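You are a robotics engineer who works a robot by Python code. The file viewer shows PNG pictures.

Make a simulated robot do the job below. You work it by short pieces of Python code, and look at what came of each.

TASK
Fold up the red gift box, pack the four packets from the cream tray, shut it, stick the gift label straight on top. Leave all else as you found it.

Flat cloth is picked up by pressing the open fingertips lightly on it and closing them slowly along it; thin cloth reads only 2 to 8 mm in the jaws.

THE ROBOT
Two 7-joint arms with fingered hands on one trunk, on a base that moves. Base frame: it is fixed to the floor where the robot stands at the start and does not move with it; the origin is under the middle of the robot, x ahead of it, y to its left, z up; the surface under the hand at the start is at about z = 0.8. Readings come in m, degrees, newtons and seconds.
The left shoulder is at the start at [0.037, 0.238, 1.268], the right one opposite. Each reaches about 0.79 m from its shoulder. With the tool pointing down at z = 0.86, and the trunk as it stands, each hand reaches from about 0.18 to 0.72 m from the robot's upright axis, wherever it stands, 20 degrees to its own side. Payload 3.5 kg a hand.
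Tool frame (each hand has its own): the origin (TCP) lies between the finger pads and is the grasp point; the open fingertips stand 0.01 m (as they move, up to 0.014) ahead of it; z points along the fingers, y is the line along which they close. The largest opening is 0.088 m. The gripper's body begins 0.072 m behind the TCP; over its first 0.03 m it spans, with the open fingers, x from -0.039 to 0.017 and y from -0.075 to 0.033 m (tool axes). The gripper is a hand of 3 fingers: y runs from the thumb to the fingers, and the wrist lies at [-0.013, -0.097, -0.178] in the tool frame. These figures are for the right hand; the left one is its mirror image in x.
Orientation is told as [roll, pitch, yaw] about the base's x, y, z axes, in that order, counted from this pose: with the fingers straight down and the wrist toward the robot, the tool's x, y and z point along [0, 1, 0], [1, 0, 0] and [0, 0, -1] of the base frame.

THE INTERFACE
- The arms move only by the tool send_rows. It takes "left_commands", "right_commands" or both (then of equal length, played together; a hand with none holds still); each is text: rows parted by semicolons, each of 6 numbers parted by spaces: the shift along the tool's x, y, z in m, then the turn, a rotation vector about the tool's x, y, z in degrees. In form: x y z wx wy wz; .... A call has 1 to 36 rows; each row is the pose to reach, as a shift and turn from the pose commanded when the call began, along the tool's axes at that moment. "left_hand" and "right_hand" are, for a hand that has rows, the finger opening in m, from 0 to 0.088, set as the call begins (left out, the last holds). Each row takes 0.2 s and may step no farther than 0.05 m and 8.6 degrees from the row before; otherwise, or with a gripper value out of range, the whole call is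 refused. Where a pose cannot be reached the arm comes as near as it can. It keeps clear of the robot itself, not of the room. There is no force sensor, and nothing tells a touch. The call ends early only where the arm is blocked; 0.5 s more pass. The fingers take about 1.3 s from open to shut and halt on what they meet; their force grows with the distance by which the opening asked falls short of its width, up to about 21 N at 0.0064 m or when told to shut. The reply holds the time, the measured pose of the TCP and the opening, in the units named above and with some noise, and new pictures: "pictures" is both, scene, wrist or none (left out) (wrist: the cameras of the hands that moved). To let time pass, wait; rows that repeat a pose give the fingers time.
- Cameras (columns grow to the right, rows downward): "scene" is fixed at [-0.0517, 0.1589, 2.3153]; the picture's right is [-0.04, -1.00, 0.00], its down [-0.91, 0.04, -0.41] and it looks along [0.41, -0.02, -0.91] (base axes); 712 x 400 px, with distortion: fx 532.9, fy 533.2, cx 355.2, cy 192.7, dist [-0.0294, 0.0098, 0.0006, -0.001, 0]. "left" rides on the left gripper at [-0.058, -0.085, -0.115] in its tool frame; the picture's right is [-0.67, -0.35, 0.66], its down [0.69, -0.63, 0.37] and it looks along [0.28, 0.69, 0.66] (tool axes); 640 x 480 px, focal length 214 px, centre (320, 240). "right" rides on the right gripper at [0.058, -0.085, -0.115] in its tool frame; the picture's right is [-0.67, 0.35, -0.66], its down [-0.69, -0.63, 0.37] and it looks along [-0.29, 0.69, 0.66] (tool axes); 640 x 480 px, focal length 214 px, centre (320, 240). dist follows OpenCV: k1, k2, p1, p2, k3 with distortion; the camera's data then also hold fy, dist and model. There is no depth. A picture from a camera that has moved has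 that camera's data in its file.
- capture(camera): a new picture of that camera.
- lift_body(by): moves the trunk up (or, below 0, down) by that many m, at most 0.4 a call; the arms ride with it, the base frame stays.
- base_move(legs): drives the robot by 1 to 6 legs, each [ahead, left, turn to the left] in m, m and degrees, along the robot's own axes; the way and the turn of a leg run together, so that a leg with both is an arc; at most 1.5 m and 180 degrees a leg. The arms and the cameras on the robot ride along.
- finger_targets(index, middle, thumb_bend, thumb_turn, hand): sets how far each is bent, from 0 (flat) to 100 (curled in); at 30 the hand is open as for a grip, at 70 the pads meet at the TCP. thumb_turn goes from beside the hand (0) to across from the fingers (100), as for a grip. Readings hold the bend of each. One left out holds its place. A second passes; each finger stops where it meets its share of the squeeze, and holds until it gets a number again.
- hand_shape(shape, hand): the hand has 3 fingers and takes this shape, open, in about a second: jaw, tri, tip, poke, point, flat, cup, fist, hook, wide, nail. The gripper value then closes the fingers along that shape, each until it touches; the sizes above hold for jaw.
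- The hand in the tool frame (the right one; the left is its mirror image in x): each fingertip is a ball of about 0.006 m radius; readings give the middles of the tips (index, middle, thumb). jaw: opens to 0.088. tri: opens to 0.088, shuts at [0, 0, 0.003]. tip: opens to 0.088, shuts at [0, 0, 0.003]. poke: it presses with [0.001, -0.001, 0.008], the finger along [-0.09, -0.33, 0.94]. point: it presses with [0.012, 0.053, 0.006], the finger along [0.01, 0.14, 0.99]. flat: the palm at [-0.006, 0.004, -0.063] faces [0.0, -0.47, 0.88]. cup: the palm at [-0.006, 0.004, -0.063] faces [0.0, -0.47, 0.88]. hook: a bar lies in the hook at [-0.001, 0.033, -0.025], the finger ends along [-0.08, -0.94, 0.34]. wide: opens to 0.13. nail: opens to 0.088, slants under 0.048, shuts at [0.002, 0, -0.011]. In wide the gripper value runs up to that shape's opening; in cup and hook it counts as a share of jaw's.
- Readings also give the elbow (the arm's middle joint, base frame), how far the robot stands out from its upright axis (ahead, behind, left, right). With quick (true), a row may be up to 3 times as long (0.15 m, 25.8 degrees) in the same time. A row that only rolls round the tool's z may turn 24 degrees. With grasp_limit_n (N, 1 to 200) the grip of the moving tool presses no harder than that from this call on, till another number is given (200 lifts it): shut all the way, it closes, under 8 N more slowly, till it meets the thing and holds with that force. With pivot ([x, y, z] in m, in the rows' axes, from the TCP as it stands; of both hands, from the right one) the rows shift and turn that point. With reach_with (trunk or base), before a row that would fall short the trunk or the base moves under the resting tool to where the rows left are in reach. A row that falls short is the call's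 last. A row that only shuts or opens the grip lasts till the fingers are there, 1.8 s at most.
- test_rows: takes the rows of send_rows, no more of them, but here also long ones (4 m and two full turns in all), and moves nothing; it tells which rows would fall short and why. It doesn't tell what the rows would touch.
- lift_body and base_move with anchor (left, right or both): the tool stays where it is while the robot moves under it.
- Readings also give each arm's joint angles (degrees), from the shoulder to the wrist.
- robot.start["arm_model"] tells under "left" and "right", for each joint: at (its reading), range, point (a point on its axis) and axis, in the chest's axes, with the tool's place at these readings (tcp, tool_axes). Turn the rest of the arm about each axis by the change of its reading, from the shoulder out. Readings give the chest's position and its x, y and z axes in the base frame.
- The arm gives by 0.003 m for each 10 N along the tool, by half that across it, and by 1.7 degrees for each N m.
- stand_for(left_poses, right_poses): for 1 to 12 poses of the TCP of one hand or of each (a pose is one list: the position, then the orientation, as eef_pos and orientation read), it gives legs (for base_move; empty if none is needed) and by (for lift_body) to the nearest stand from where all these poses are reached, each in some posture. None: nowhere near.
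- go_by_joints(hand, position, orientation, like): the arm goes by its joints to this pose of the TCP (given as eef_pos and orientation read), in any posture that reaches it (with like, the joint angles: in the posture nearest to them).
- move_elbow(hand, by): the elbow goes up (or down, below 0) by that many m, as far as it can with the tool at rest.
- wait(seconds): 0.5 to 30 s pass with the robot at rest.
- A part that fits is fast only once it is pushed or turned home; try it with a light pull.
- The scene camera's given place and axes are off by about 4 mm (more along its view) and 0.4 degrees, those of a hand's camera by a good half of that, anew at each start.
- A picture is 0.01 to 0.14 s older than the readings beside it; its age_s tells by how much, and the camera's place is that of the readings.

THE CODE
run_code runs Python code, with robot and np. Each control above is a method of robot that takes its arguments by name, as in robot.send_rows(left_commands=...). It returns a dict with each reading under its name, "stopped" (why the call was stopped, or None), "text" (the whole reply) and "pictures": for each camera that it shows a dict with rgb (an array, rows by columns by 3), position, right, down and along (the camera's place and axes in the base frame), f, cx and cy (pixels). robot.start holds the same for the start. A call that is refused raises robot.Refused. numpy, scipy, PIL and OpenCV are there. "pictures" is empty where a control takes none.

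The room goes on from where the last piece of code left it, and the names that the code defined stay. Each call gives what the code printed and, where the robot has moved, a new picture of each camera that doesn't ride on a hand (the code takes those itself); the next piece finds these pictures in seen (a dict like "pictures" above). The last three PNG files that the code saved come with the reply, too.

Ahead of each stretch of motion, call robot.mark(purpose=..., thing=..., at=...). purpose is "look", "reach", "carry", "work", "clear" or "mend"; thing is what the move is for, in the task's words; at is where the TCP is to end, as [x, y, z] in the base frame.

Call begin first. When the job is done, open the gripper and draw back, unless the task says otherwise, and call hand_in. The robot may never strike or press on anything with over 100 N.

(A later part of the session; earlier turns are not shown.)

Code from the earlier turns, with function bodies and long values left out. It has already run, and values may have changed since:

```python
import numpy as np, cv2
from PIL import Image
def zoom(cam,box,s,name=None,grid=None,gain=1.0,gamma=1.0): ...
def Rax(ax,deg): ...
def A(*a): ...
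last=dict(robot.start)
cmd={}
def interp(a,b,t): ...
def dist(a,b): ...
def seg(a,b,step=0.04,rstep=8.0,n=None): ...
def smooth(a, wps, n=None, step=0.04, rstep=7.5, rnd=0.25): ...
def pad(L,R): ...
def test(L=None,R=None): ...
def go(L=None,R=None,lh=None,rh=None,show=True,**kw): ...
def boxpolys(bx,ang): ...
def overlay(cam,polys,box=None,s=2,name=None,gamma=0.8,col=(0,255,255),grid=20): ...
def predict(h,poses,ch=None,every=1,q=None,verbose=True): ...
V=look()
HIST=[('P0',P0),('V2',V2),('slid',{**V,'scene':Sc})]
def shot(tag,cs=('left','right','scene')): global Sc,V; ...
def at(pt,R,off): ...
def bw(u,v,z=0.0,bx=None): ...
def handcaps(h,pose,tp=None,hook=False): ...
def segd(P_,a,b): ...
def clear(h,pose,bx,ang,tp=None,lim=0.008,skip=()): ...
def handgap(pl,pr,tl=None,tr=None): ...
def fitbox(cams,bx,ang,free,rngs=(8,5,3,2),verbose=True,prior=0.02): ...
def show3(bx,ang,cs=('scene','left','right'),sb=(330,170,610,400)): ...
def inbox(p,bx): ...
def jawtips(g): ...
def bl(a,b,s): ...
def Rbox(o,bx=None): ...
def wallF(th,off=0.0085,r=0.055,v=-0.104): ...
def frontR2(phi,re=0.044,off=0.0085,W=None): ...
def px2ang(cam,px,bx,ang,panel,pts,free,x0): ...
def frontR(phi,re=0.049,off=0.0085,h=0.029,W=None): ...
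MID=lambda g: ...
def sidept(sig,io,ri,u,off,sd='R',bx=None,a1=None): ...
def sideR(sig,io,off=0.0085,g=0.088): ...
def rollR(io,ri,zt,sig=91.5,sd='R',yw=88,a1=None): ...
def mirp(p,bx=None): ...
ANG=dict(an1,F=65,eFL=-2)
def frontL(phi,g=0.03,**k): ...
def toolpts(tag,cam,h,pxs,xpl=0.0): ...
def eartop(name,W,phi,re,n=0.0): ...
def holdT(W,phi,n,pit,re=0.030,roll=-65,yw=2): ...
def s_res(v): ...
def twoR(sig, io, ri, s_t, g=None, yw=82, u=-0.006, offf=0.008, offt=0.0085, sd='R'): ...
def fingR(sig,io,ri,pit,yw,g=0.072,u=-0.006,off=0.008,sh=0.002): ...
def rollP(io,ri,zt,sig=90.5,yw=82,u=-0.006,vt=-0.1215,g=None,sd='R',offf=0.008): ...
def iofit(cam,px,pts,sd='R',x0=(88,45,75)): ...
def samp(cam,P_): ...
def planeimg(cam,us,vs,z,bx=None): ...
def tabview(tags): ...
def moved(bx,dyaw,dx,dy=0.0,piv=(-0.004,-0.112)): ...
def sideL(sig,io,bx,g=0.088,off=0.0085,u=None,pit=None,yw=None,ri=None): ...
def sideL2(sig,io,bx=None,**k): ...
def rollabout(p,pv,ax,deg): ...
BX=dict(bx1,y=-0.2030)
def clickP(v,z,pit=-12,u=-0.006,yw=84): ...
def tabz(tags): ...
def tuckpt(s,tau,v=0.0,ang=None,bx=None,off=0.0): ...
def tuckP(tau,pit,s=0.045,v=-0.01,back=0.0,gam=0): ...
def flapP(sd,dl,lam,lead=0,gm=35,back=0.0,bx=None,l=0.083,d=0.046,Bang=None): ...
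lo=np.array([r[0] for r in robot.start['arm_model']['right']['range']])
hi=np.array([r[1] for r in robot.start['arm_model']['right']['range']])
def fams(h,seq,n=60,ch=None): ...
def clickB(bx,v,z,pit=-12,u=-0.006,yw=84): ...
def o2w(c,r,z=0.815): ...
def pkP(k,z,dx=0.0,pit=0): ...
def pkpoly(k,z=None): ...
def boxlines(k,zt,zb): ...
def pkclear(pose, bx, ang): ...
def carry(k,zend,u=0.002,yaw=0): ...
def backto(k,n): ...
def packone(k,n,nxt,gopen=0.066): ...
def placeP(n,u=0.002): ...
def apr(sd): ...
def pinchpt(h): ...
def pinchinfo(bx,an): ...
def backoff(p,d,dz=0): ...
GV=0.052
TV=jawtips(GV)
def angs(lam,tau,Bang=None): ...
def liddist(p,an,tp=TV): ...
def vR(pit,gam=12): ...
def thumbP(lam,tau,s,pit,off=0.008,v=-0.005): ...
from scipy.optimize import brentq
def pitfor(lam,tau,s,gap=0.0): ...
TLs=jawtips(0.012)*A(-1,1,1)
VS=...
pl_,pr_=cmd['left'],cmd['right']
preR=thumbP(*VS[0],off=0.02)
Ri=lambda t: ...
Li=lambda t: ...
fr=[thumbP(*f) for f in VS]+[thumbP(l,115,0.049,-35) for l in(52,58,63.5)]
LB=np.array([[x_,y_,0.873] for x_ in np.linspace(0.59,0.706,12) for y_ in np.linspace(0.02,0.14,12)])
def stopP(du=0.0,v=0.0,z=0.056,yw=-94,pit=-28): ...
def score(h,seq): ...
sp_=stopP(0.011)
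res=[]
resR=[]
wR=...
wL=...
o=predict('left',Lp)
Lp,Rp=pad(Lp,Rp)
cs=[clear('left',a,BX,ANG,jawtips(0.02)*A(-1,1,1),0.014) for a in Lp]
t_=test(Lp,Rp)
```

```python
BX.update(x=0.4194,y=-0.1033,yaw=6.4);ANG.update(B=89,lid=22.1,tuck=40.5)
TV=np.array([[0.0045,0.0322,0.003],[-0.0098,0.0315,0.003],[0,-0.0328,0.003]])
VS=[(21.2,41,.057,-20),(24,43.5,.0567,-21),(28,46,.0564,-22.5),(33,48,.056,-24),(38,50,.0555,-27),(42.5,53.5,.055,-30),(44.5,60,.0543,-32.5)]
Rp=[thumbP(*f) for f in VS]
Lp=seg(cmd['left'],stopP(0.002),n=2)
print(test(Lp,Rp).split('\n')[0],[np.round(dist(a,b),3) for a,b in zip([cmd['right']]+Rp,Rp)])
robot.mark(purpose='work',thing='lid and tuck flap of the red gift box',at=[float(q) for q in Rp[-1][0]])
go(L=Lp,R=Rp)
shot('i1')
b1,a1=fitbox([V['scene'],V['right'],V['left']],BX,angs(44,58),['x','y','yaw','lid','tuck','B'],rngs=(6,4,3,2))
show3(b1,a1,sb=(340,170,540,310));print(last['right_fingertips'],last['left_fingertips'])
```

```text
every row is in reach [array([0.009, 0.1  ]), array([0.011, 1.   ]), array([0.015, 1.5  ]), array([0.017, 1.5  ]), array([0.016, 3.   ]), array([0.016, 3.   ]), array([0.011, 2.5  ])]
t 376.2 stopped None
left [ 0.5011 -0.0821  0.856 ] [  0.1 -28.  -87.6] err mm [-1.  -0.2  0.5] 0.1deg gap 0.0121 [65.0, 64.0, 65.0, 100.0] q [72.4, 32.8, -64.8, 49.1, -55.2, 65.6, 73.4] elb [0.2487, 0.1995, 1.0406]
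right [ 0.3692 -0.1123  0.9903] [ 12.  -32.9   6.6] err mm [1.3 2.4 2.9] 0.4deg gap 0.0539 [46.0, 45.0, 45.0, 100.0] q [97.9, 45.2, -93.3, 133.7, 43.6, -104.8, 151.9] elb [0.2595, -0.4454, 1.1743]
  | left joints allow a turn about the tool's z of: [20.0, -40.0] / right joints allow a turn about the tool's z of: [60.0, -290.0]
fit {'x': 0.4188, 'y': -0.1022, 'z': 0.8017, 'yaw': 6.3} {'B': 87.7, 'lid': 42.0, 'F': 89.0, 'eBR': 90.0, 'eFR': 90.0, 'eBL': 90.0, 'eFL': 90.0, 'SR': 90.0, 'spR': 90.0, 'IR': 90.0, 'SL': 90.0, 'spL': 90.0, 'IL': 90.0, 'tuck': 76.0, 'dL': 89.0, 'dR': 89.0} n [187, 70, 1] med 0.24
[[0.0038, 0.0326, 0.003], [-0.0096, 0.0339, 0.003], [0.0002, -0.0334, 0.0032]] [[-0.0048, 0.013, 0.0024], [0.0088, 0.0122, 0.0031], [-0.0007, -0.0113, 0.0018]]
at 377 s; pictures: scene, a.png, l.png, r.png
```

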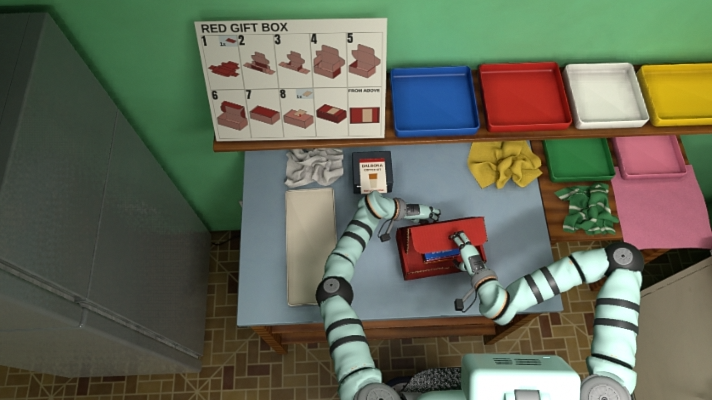

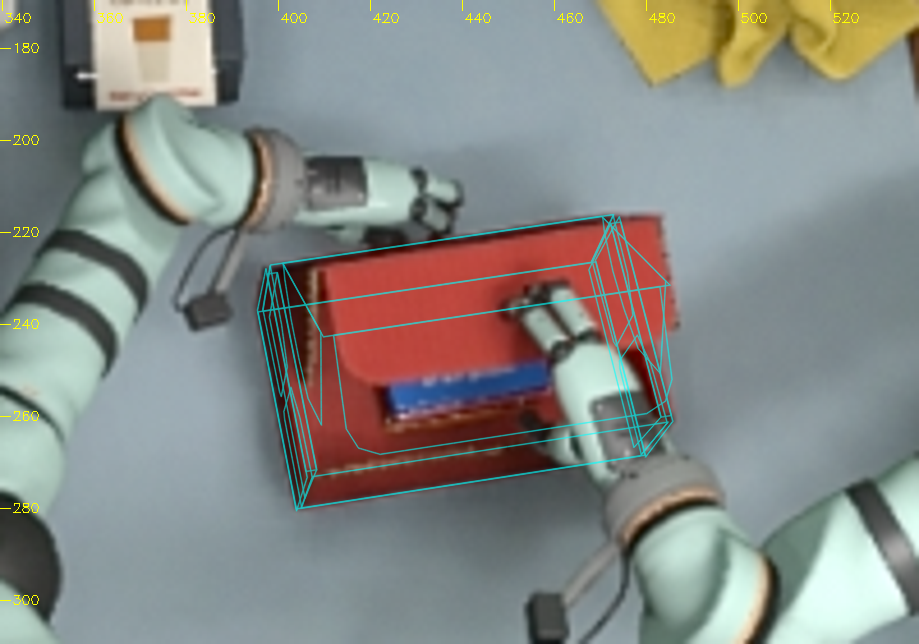

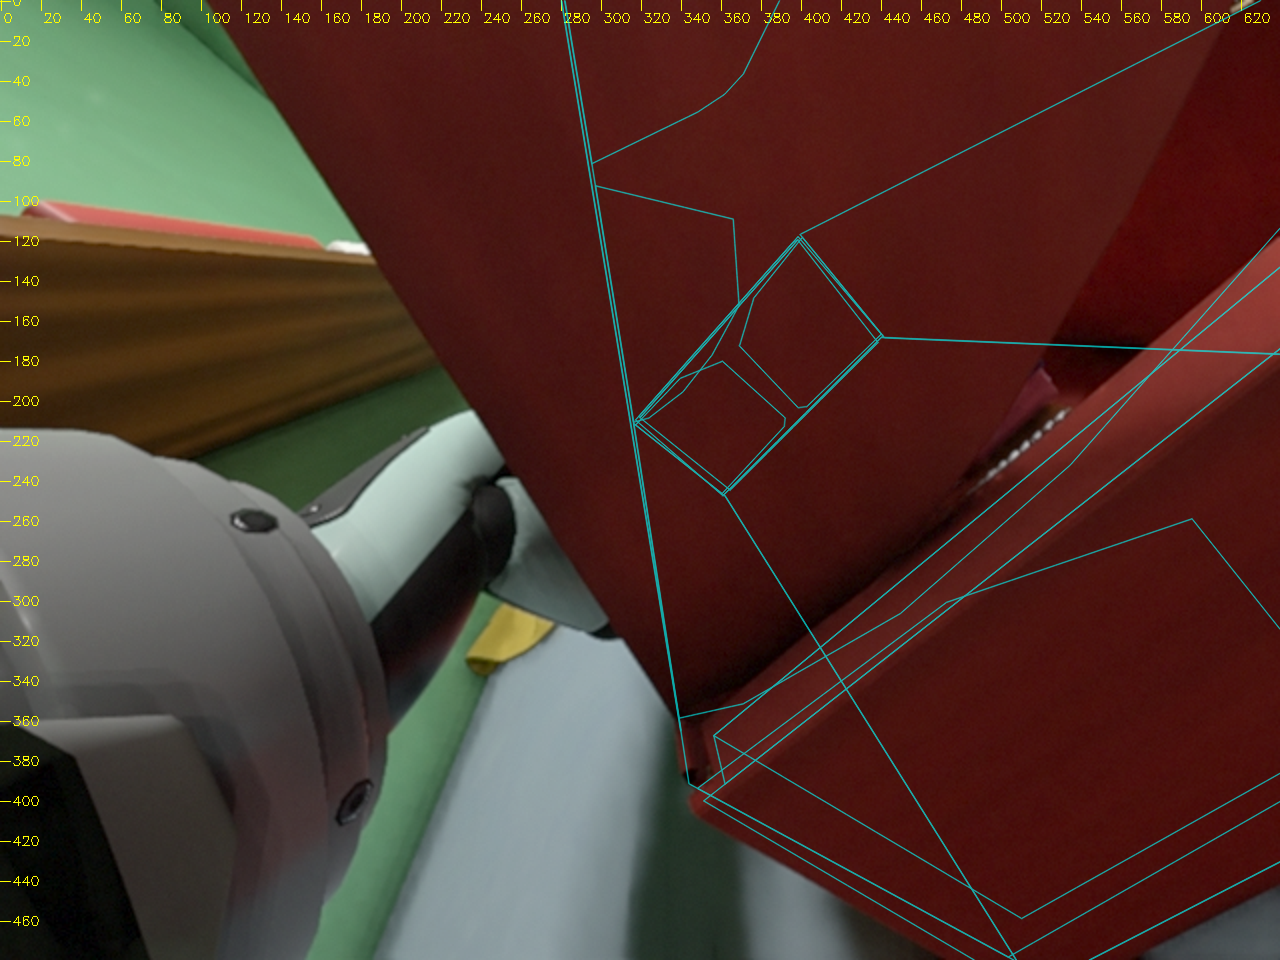

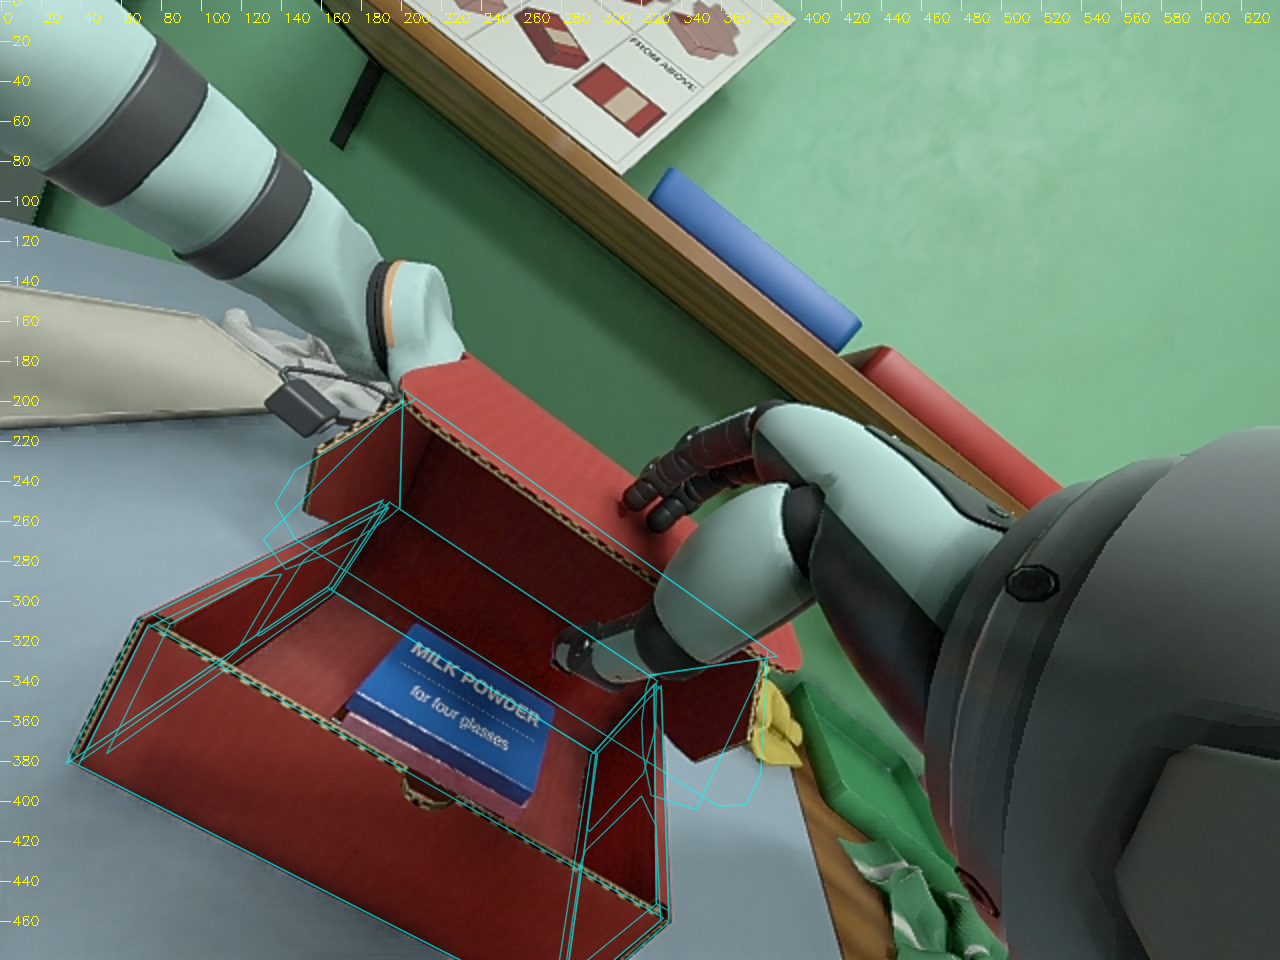

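```python
b1,a1=fitbox([V['scene'],V['right']],BX,dict(ANG,lid=23,tuck=70),['x','y','yaw','lid','tuck','B','dL','dR'],rngs=(5,4,3,2))
ee={e[0]:e for e in HIST}
i1=zoom(ee['i0'][1]['left'],(340,130,640,400),2.6,gamma=0.45);i2=zoom(V['left'],(330,150,630,420),2.6,gamma=0.45)
Image.fromarray(np.hstack([i1,i2])).save('t.png')
overlay(V['right'],boxpolys(b1,a1),(100,160,420,420),4,'r.png',gamma=0.6)
i1=zoom(V['right'],(140,220,220,290),9,gamma=0.5);i2=zoom(V['right'],(305,320,385,390),9,gamma=0.5)
Image.fromarray(np.hstack([i1,i2])).save('t2.png')
```

```text
fit {'x': 0.4188, 'y': -0.1022, 'z': 0.8017, 'yaw': 6.4} {'B': 87.8, 'lid': 23.9, 'F': 89.0, 'eBR': 90.0, 'eFR': 90.0, 'eBL': 90.0, 'eFL': 90.0, 'SR': 90.0, 'spR': 90.0, 'IR': 90.0, 'SL': 90.0, 'spL': 90.0, 'IL': 90.0, 'tuck': 75.9, 'dL': 84.2, 'dR': 83.2} n [276, 145] med 0.27
at 377 s; pictures: t.png, r.png, t2.png
```

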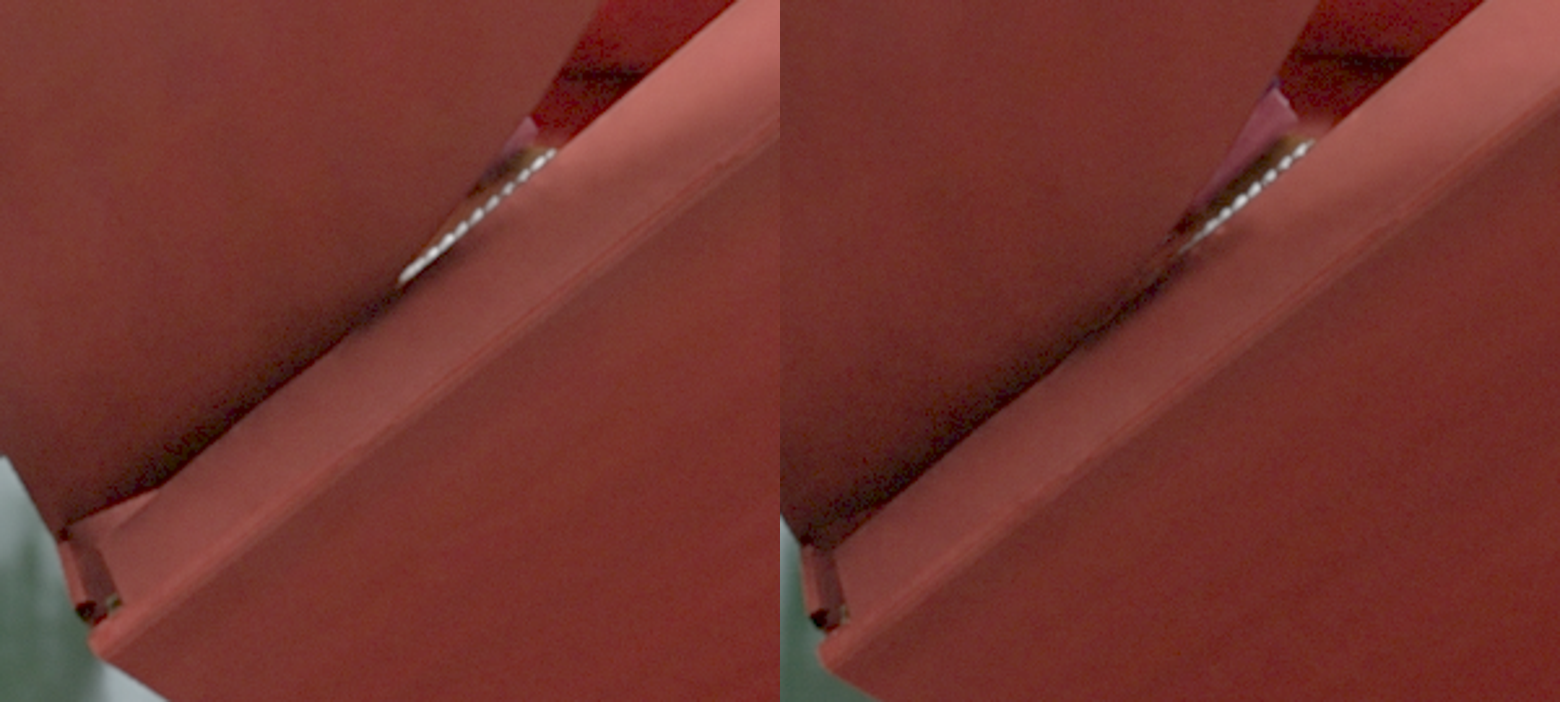

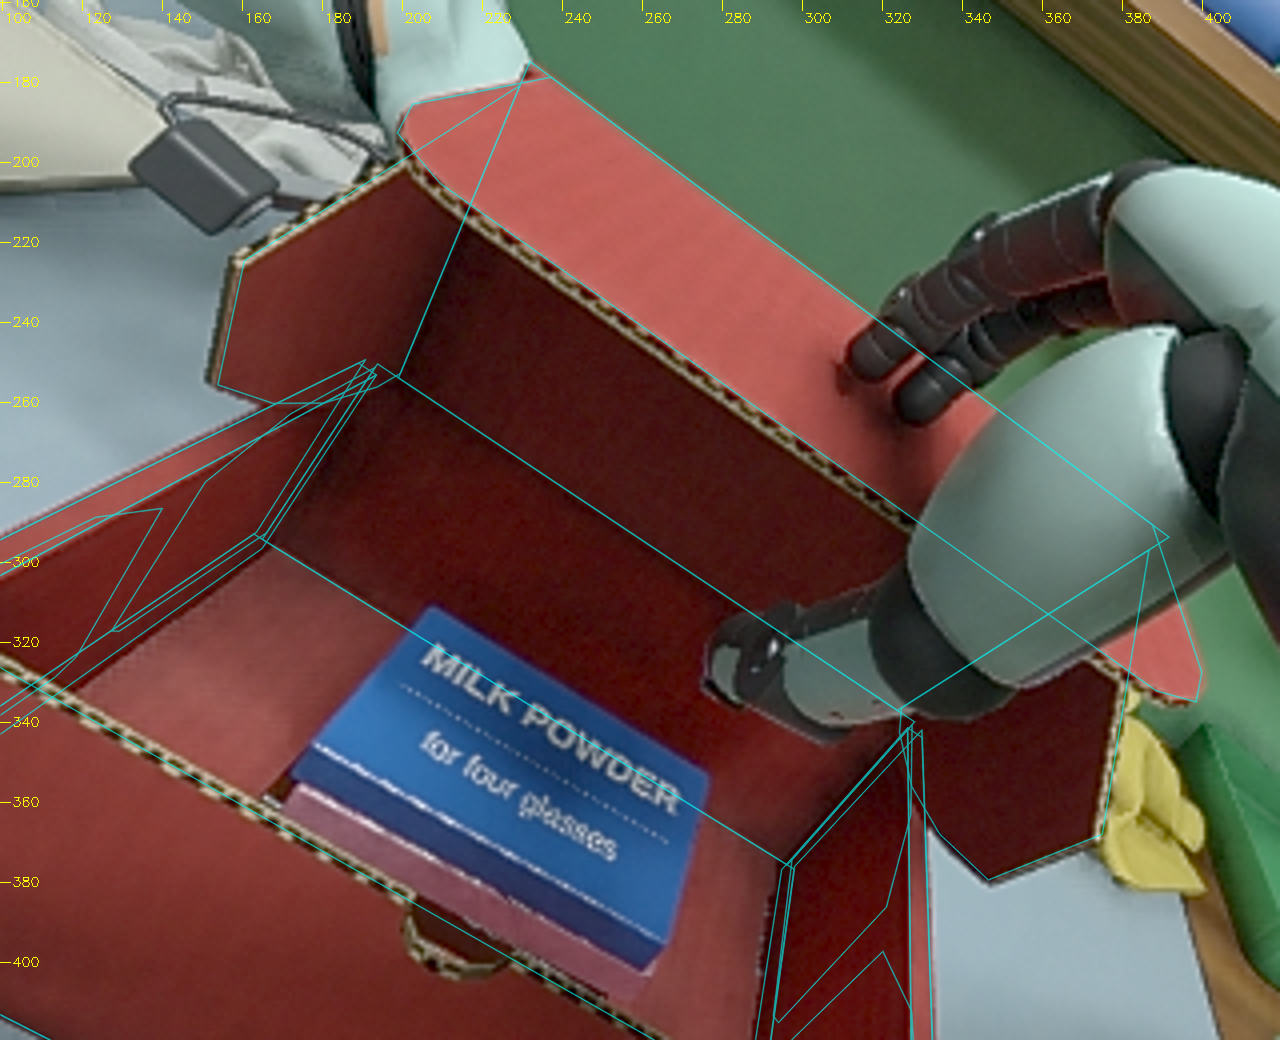

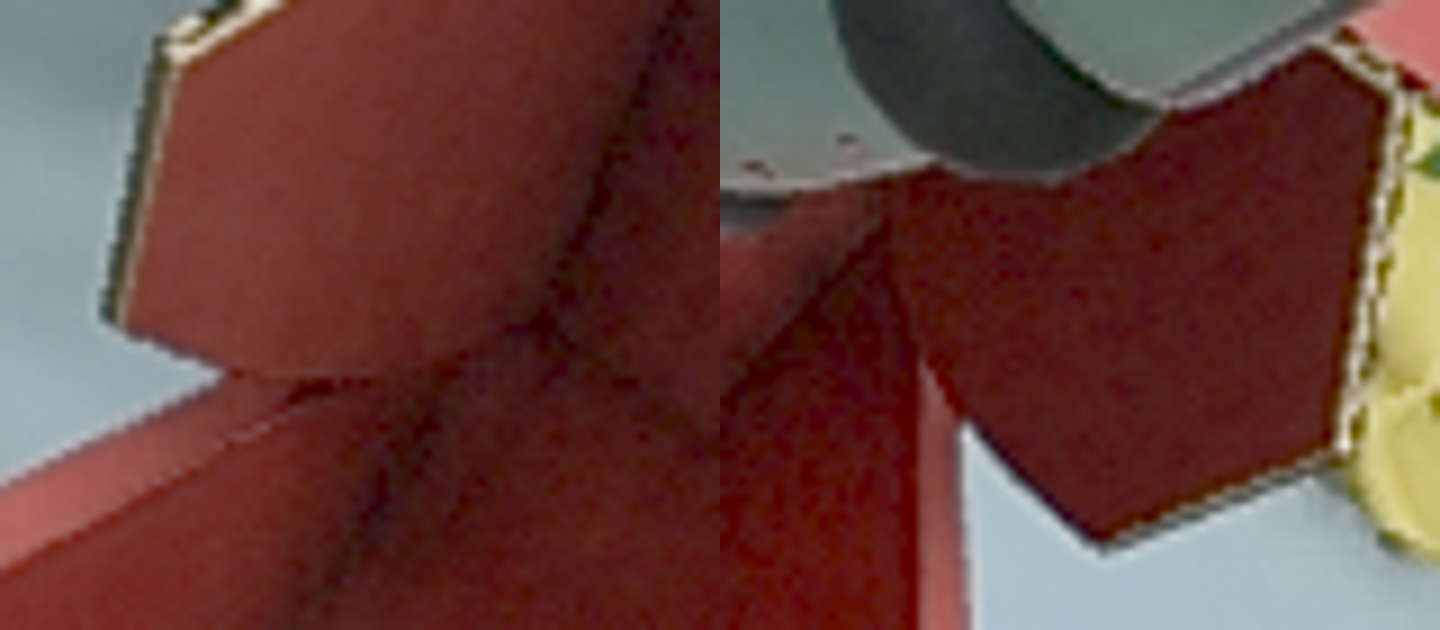

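```python
BX.update(x=0.4188,y=-0.1025,yaw=6.4);ANG.update(B=88.0,lid=23.8,tuck=41,dL=84,dR=83)
def vR(pit,gam=8): return Rbox([0,pit,0])@Rax('y',gam)
def thumbAt(u,z,pit,v=-0.005): return at(bw(u,v,z),vR(pit),TV[2])
l0=21.8
pc=pitfor(l0,115,0.046);print('contact pitch',pc,liddist(thumbP(l0,115,0.046,pc),angs(l0,115)))
up=[thumbAt(-0.077,0.185,-30),thumbAt(-0.074,0.212,-28),thumbAt(-0.066,0.240,-26),thumbAt(-0.048,0.256,-24),thumbAt(-0.031,0.250,-22),thumbP(l0,41,.054,-21,off=0.016)]
VA=[(l0,43,.054,-21),(l0,54,.053,-20),(l0,66,.0517,-18),(l0,78,.0503,-16),(l0,90,.049,-12),(l0,101,.0477,-6.5),(l0,110,.0466,pc-4.5),(l0,115,.046,pc-1)]
fo=[thumbP(*f) for f in VA]
for p in up: print(inbox(p[0]+p[1]@TV[2],BX).round(3),clear('right',p,BX,angs(l0,41),TV,0.012),'|',clear('right',p,BX,angs(l0,60),TV,0.012))
for p,f in zip(fo,VA): print(f,inbox(p[0]+p[1]@TV[2],BX).round(3),np.round(liddist(p,angs(*f[:2])),4),clear('right',p,BX,angs(*f[:2]),TV,0.008),round(handgap(cmd['left'],p,TLs,TV)[0],3))
dn=[thumbP(l,115,0.046,pc-(l-l0)) for l in(26,30,36,44,52,60,64)]
print([round(handgap(cmd['left'],p,TLs,TV)[0],3) for p in dn])
print(test(None,up+fo+dn).split('\n')[0]);print(score('right',up+fo+dn))
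```

```text
contact pitch -57.40147395663936 (np.float64(-2.949029909160572e-17), np.float64(0.15669615805881867))
[-0.077 -0.005  0.185] index3/tuck:-6 middle3/tuck:-6 middle2/tuck:2 index2/tuck:5 | middle3/tuck:3 index3/tuck:5
[-0.074 -0.005  0.212]  | 
[-0.066 -0.005  0.24 ]  | 
[-0.048 -0.005  0.256]  | 
[-0.031 -0.005  0.25 ]  | 
[-0.02  -0.005  0.238] thumb3/tuck:8 | 
(21.8, 43, 0.054, -21) [-0.025 -0.005  0.23 ] [0.0263 0.1733] thumb3/tuck:0 0.115
(21.8, 54, 0.053, -20) [-0.029 -0.005  0.22 ] [0.019  0.1648] thumb3/tuck:0 0.106
(21.8, 66, 0.0517, -18) [-0.031 -0.005  0.21 ] [0.0131 0.1533] thumb3/tuck:0 0.096
(21.8, 78, 0.0503, -16) [-0.03  -0.005  0.199] [0.0093 0.141 ] thumb3/tuck:0 0.084
(21.8, 90, 0.049, -12) [-0.028 -0.005  0.189] [0.0071 0.1262] thumb3/tuck:0 middle3/lid:7 middle3/tuck:8 0.07
(21.8, 101, 0.0477, -6.5) [-0.024 -0.005  0.18 ] [0.0062 0.111 ] thumb3/tuck:0 middle3/lid:6 index3/lid:7 0.056
(21.8, 110, 0.0466, -61.90147395663936) [-0.019 -0.005  0.174] [-0.0046  0.1645] thumb3/tuck:0 0.092
(21.8, 115, 0.046, -58.40147395663936) [-0.017 -0.005  0.172] [-0.0007  0.1576] thumb3/tuck:0 0.088
[np.float64(0.092), np.float64(0.095), np.float64(0.099), np.float64(0.106), np.float64(0.112), np.float64(0.116), np.float64(0.118)]
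every row is in reach
(np.float64(0.09117170226046177), np.float64(2.000000999515578), np.float64(64.96997402976497), array([  64,   24, -106,   92,  -29, -140,  170]))
at 377 s; pictures: scene
```

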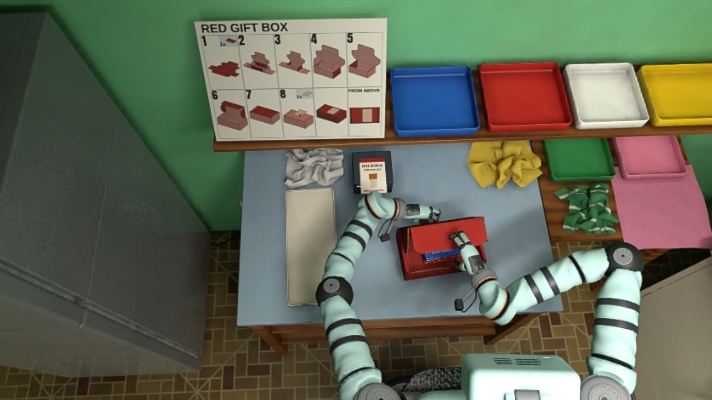

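```python
GV=0.046;TV=np.array([[0.0045,0.0292,0.0032],[-0.0098,0.0287,0.0032],[0,-0.0298,0.0032]])
def pitfor(lam,tau,s,gap=0.0): return brentq(lambda p:liddist(thumbP(lam,tau,s,p),angs(lam,tau),TV)[0]-gap,-lam,-lam+60)
pc=pitfor(l0,115,0.046);print('contact pitch',pc,liddist(thumbP(l0,115,0.046,pc),angs(l0,115),TV))
up=[thumbAt(-0.075,0.187,-31),thumbAt(-0.072,0.214,-30),thumbAt(-0.064,0.242,-29),thumbAt(-0.047,0.257,-28),thumbAt(-0.030,0.251,-27),thumbP(l0,41,.054,-26,off=0.016)]
VA=[(l0,43,.054,-26),(l0,54,.053,-25),(l0,66,.0517,-24),(l0,78,.0503,-23),(l0,90,.049,-21),(l0,100,.0478,-17),(l0,108,.0468,-11),(l0,113,.0462,-4.5),(l0,115,.046,pc-2)]
fo=[thumbP(*f) for f in VA]
for p in up: print(inbox(p[0]+p[1]@TV[2],BX).round(3),clear('right',p,BX,angs(l0,41),TV,0.012),'|',clear('right',p,BX,angs(l0,60),TV,0.012))
for p,f in zip(fo,VA): print(f,inbox(p[0]+p[1]@TV[2],BX).round(3),np.round(liddist(p,angs(*f[:2]),TV),4),clear('right',p,BX,angs(*f[:2]),TV,0.008),round(handgap(cmd['left'],p,TLs,TV)[0],3))
dn=[thumbP(l,115,0.046,pc-(l-l0)) for l in(26,30,36,44,52,60,64)]
print([round(handgap(cmd['left'],p,TLs,TV)[0],3) for p in dn])
print(test(None,up+fo+dn).split('\n')[0]);print(score('right',up+fo+dn));print(max(dist(a,b)[1] for a,b in zip([cmd['right']]+up+fo,up+fo)))
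```

```text
contact pitch 2.9149347840718267 (np.float64(-3.0357660829594124e-17), np.float64(0.09311198329814702))
[-0.075 -0.005  0.187] index3/tuck:-6 middle3/tuck:-6 middle2/tuck:1 index2/tuck:3 | middle3/tuck:3 index3/tuck:4
[-0.072 -0.005  0.214] middle3/tuck:12 | 
[-0.064 -0.005  0.242]  | 
[-0.047 -0.005  0.257]  | 
[-0.03  -0.005  0.251]  | 
[-0.02  -0.005  0.238] thumb3/tuck:8 | 
(21.8, 43, 0.054, -26) [-0.025 -0.005  0.23 ] [0.02   0.1789] thumb3/tuck:0 0.12
(21.8, 54, 0.053, -25) [-0.029 -0.005  0.22 ] [0.0128 0.1705] thumb3/tuck:0 0.112
(21.8, 66, 0.0517, -24) [-0.031 -0.005  0.21 ] [0.007  0.1602] thumb3/tuck:0 0.103
(21.8, 78, 0.0503, -23) [-0.03  -0.005  0.199] [0.0035 0.1491] thumb3/tuck:0 0.093
(21.8, 90, 0.049, -21) [-0.028 -0.005  0.189] [0.002  0.1368] thumb3/tuck:0 middle3/lid:4 middle3/tuck:4 index3/tuck:5 index3/lid:6 0.081
(21.8, 100, 0.0478, -17) [-0.024 -0.005  0.181] [0.0022 0.1243] thumb3/tuck:0 middle3/lid:3 index3/lid:4 index3/tuck:4 middle3/tuck:5 0.069
(21.8, 108, 0.0468, -11) [-0.021 -0.005  0.176] [0.0027 0.1118] thumb3/tuck:0 middle3/lid:3 index3/lid:4 0.057
(21.8, 113, 0.0462, -4.5) [-0.018 -0.005  0.173] [0.0023 0.1016] thumb3/tuck:0 middle3/lid:3 index3/lid:4 0.048
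(21.8, 115, 0.046, 0.9149347840718267) [-0.017 -0.005  0.172] [0.0009 0.095 ] thumb3/tuck:0 middle3/lid:1 index3/lid:3 0.043
[np.float64(0.044), np.float64(0.047), np.float64(0.051), np.float64(0.057), np.float64(0.063), np.float64(0.069), np.float64(0.072)]
every row is in reach
(np.float64(0.026118234613828013), np.float64(11.377097232589904), np.float64(11.344849441246048), array([  83,   37,  -96,  123,   26, -110,  150]))
6.499999999999997
at 377 s; pictures: scene
```

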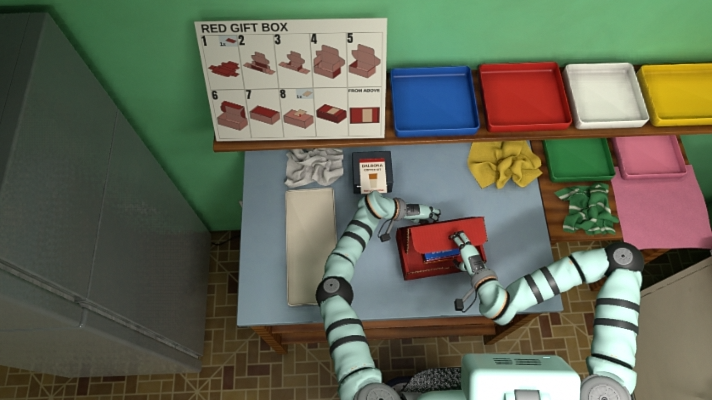

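```python
robot.mark(purpose='mend',thing='tuck flap of the red gift box',at=[float(q) for q in up[-1][0]])
go(R=up,rh=GV)
shot('i2')
b1,a1=fitbox([V['scene'],V['right']],BX,dict(ANG,tuck=43),['x','y','yaw','lid','tuck','B','dL','dR'],rngs=(4,3,2))
ok=abs(a1['B']+a1['lid']-90-l0)<2.5 and 36<a1['tuck']<52 and abs(b1['x']-BX['x'])<0.003
print(ok,last['right_fingertips'])
if ok:
    robot.mark(purpose='work',thing='tuck flap of the red gift box',at=[float(q) for q in fo[-1][0]])
    go(R=fo)
    shot('i3')
    b1,a1=fitbox([V['scene'],V['right']],BX,dict(ANG,tuck=112),['x','y','yaw','lid','tuck','B','dL','dR'],rngs=(5,4,3,2))
show3(b1,a1,sb=(340,170,540,310));print(last['right_fingertips'],last['left_fingertips'])
```

```text
t 378.3 stopped None
left [ 0.5012 -0.0822  0.8561] [  0.1 -27.8 -87.7] err mm [-0.9 -0.3  0.6] 0.2deg gap 0.0121 [65.0, 64.0, 65.0, 100.0] q [72.2, 32.1, -64.9, 47.9, -55.1, 66.1, 72.5] elb [0.2453, 0.1968, 1.0431]
right [ 0.4265 -0.1086  1.058 ] [  8.1 -25.8   6.4] err mm [ 1.9 -1.3  1.9] 0.2deg gap 0.0455 [50.0, 49.0, 49.0, 100.0] q [105.6, 47.6, -83.7, 120.1, 61.0, -90.1, 130.6] elb [0.2527, -0.4465, 1.2265]
  | right joints allow a turn about the tool's z of: [30.0, -60.0]
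fit {'x': 0.4188, 'y': -0.1026, 'z': 0.8017, 'yaw': 6.1} {'B': 87.6, 'lid': 23.2, 'F': 89.0, 'eBR': 90.0, 'eFR': 90.0, 'eBL': 90.0, 'eFL': 90.0, 'SR': 90.0, 'spR': 90.0, 'IR': 90.0, 'SL': 90.0, 'spL': 90.0, 'IL': 90.0, 'tuck': 35.0, 'dL': 77.1, 'dR': 84.0} n [246, 71] med 0.32
False [[0.0048, 0.0297, 0.0028], [-0.0085, 0.0283, 0.0034], [-0.0009, -0.0302, 0.0021]]
[[0.0048, 0.0297, 0.0028], [-0.0085, 0.0283, 0.0034], [-0.0009, -0.0302, 0.0021]] [[-0.0048, 0.013, 0.0024], [0.0088, 0.0122, 0.0031], [-0.0007, -0.0113, 0.0018]]
at 378 s; pictures: scene, a.png, l.png, r.png
```

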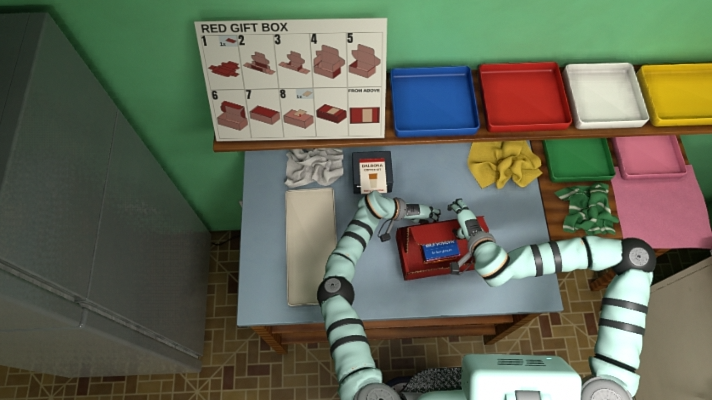

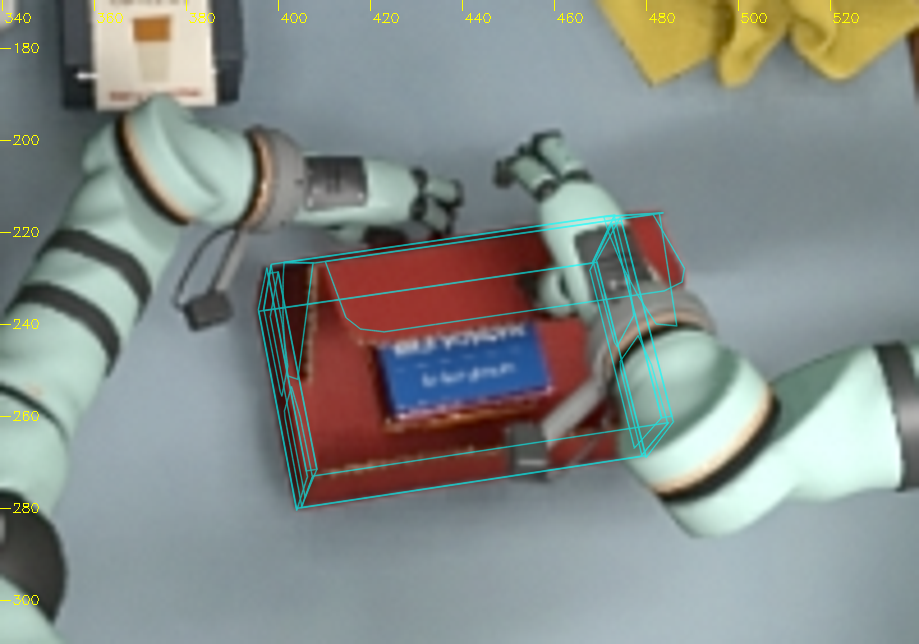

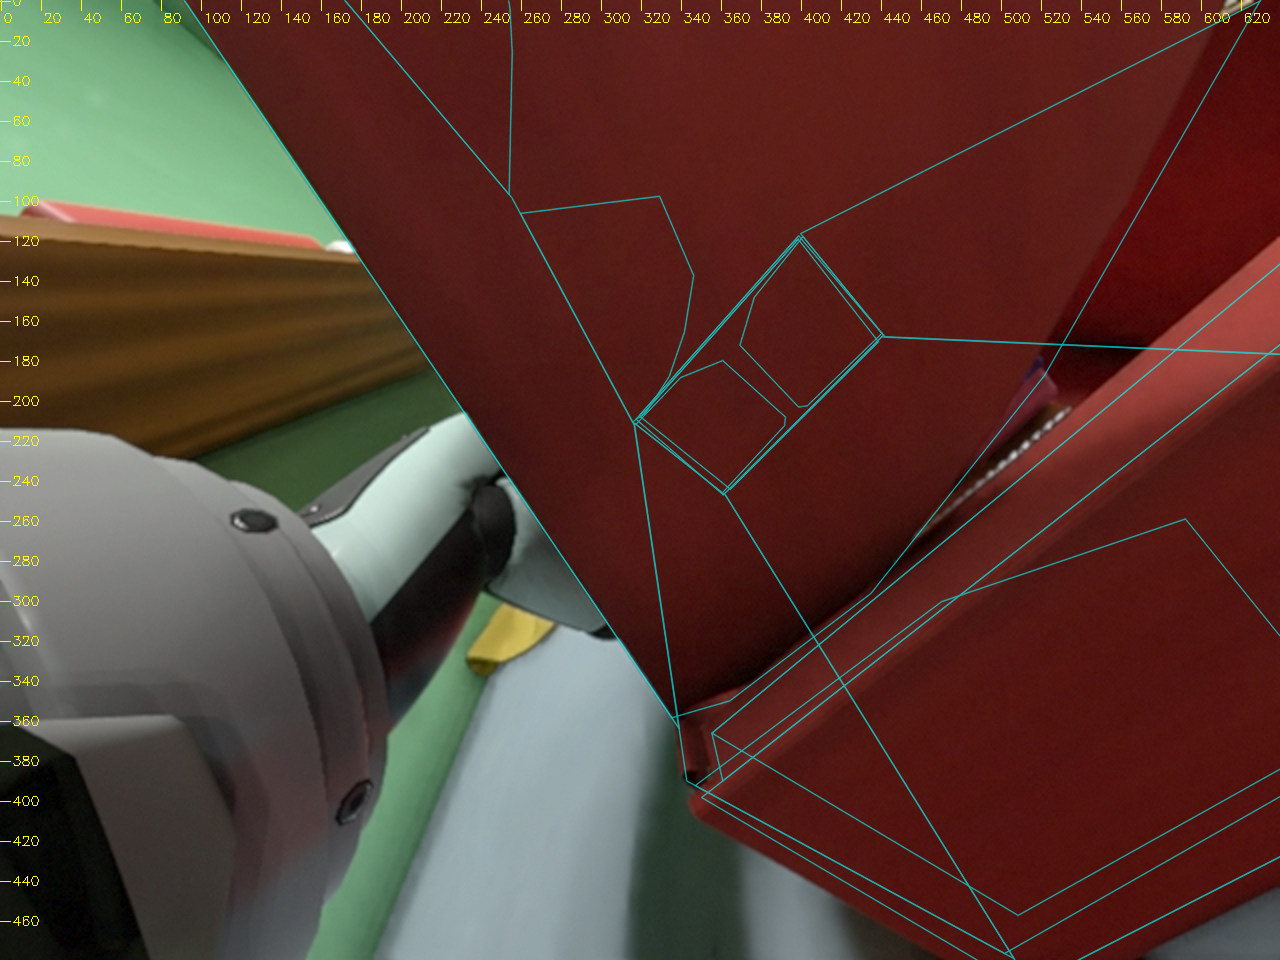

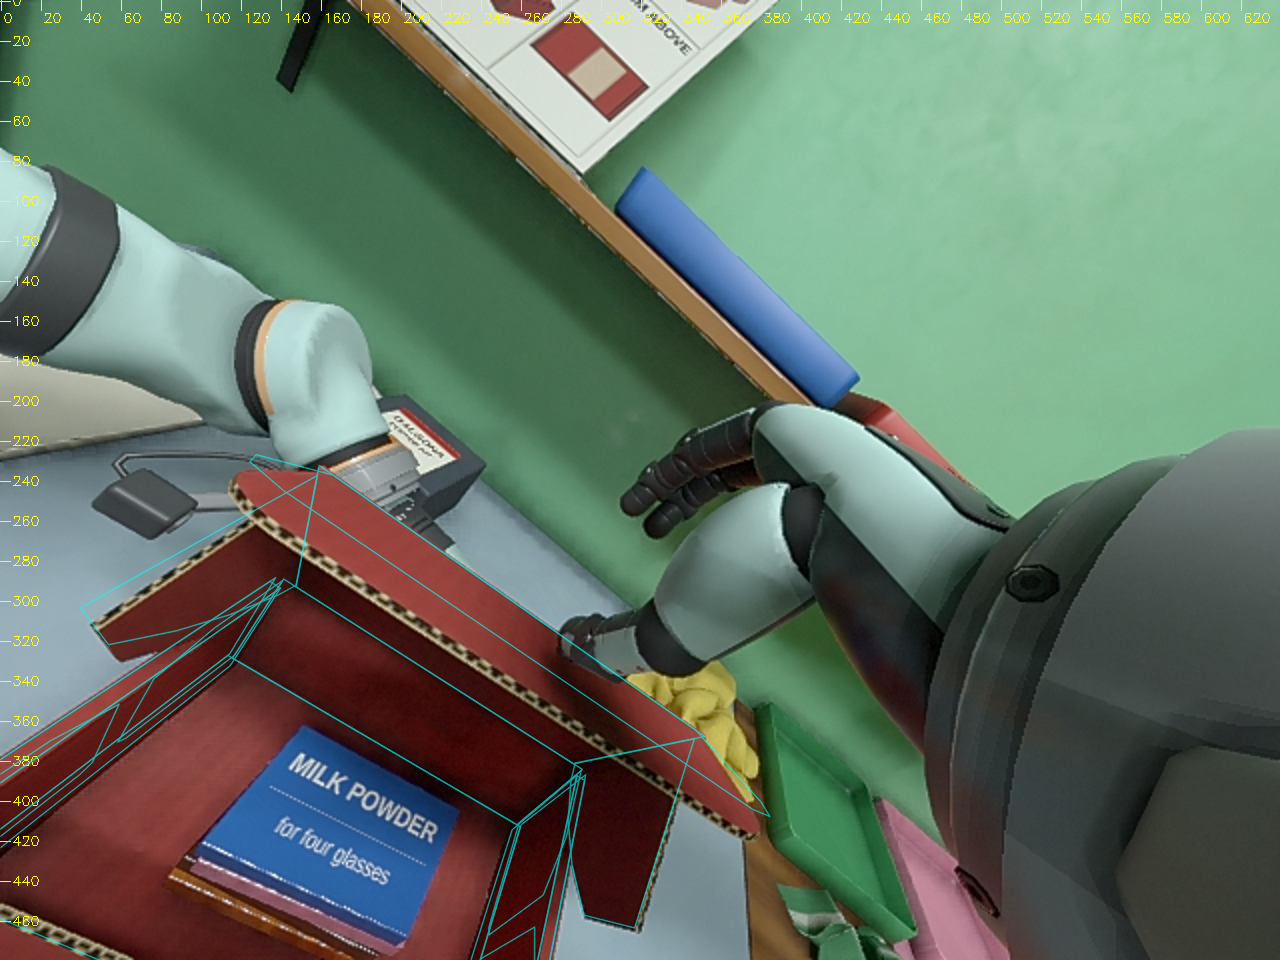

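```python
robot.mark(purpose='work',thing='tuck flap of the red gift box',at=[float(q) for q in fo[-1][0]])
go(R=fo)
shot('i3')
b1,a1=fitbox([V['scene'],V['right']],BX,dict(ANG,tuck=112),['x','y','yaw','lid','tuck','B'],rngs=(5,4,3,2))
show3(b1,a1,sb=(340,170,540,310));print(last['right_fingertips'],last['left_fingertips'])
```

```text
t 380.6 stopped None
left [ 0.5008 -0.0821  0.8562] [  0.1 -27.8 -87.7] err mm [-1.3 -0.2  0.7] 0.2deg gap 0.0121 [66.0, 64.0, 65.0, 100.0] q [72.4, 32.8, -64.8, 49.2, -55.2, 65.6, 73.4] elb [0.2454, 0.1992, 1.0385]
right [ 0.4325 -0.1064  0.978 ] [8.4 1.  6.6] err mm [0.1 0.1 2.1] 0.5deg gap 0.0495 [50.0, 49.0, 45.0, 100.0] q [103.4, 43.2, -85.0, 102.8, 84.5, -76.7, 109.2] elb [0.2606, -0.43, 1.2032]
  | right joints allow a turn about the tool's z of: [90.0, -150.0]
fit {'x': 0.422, 'y': -0.1026, 'z': 0.8017, 'yaw': 6.4} {'B': 89.5, 'lid': 21.9, 'F': 89.0, 'eBR': 90.0, 'eFR': 90.0, 'eBL': 90.0, 'eFL': 90.0, 'SR': 90.0, 'spR': 90.0, 'IR': 90.0, 'SL': 90.0, 'spL': 90.0, 'IL': 90.0, 'tuck': 105.7, 'dL': 84.0, 'dR': 83.0} n [225, 107] med 0.53
[[0.0048, 0.0297, 0.0028], [-0.0085, 0.0283, 0.0034], [0.0007, -0.0322, 0.0029]] [[-0.005, 0.0113, 0.0021], [0.0088, 0.0122, 0.0031], [-0.0003, -0.0119, 0.0028]]
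at 381 s; pictures: scene, a.png, l.png, r.png
```

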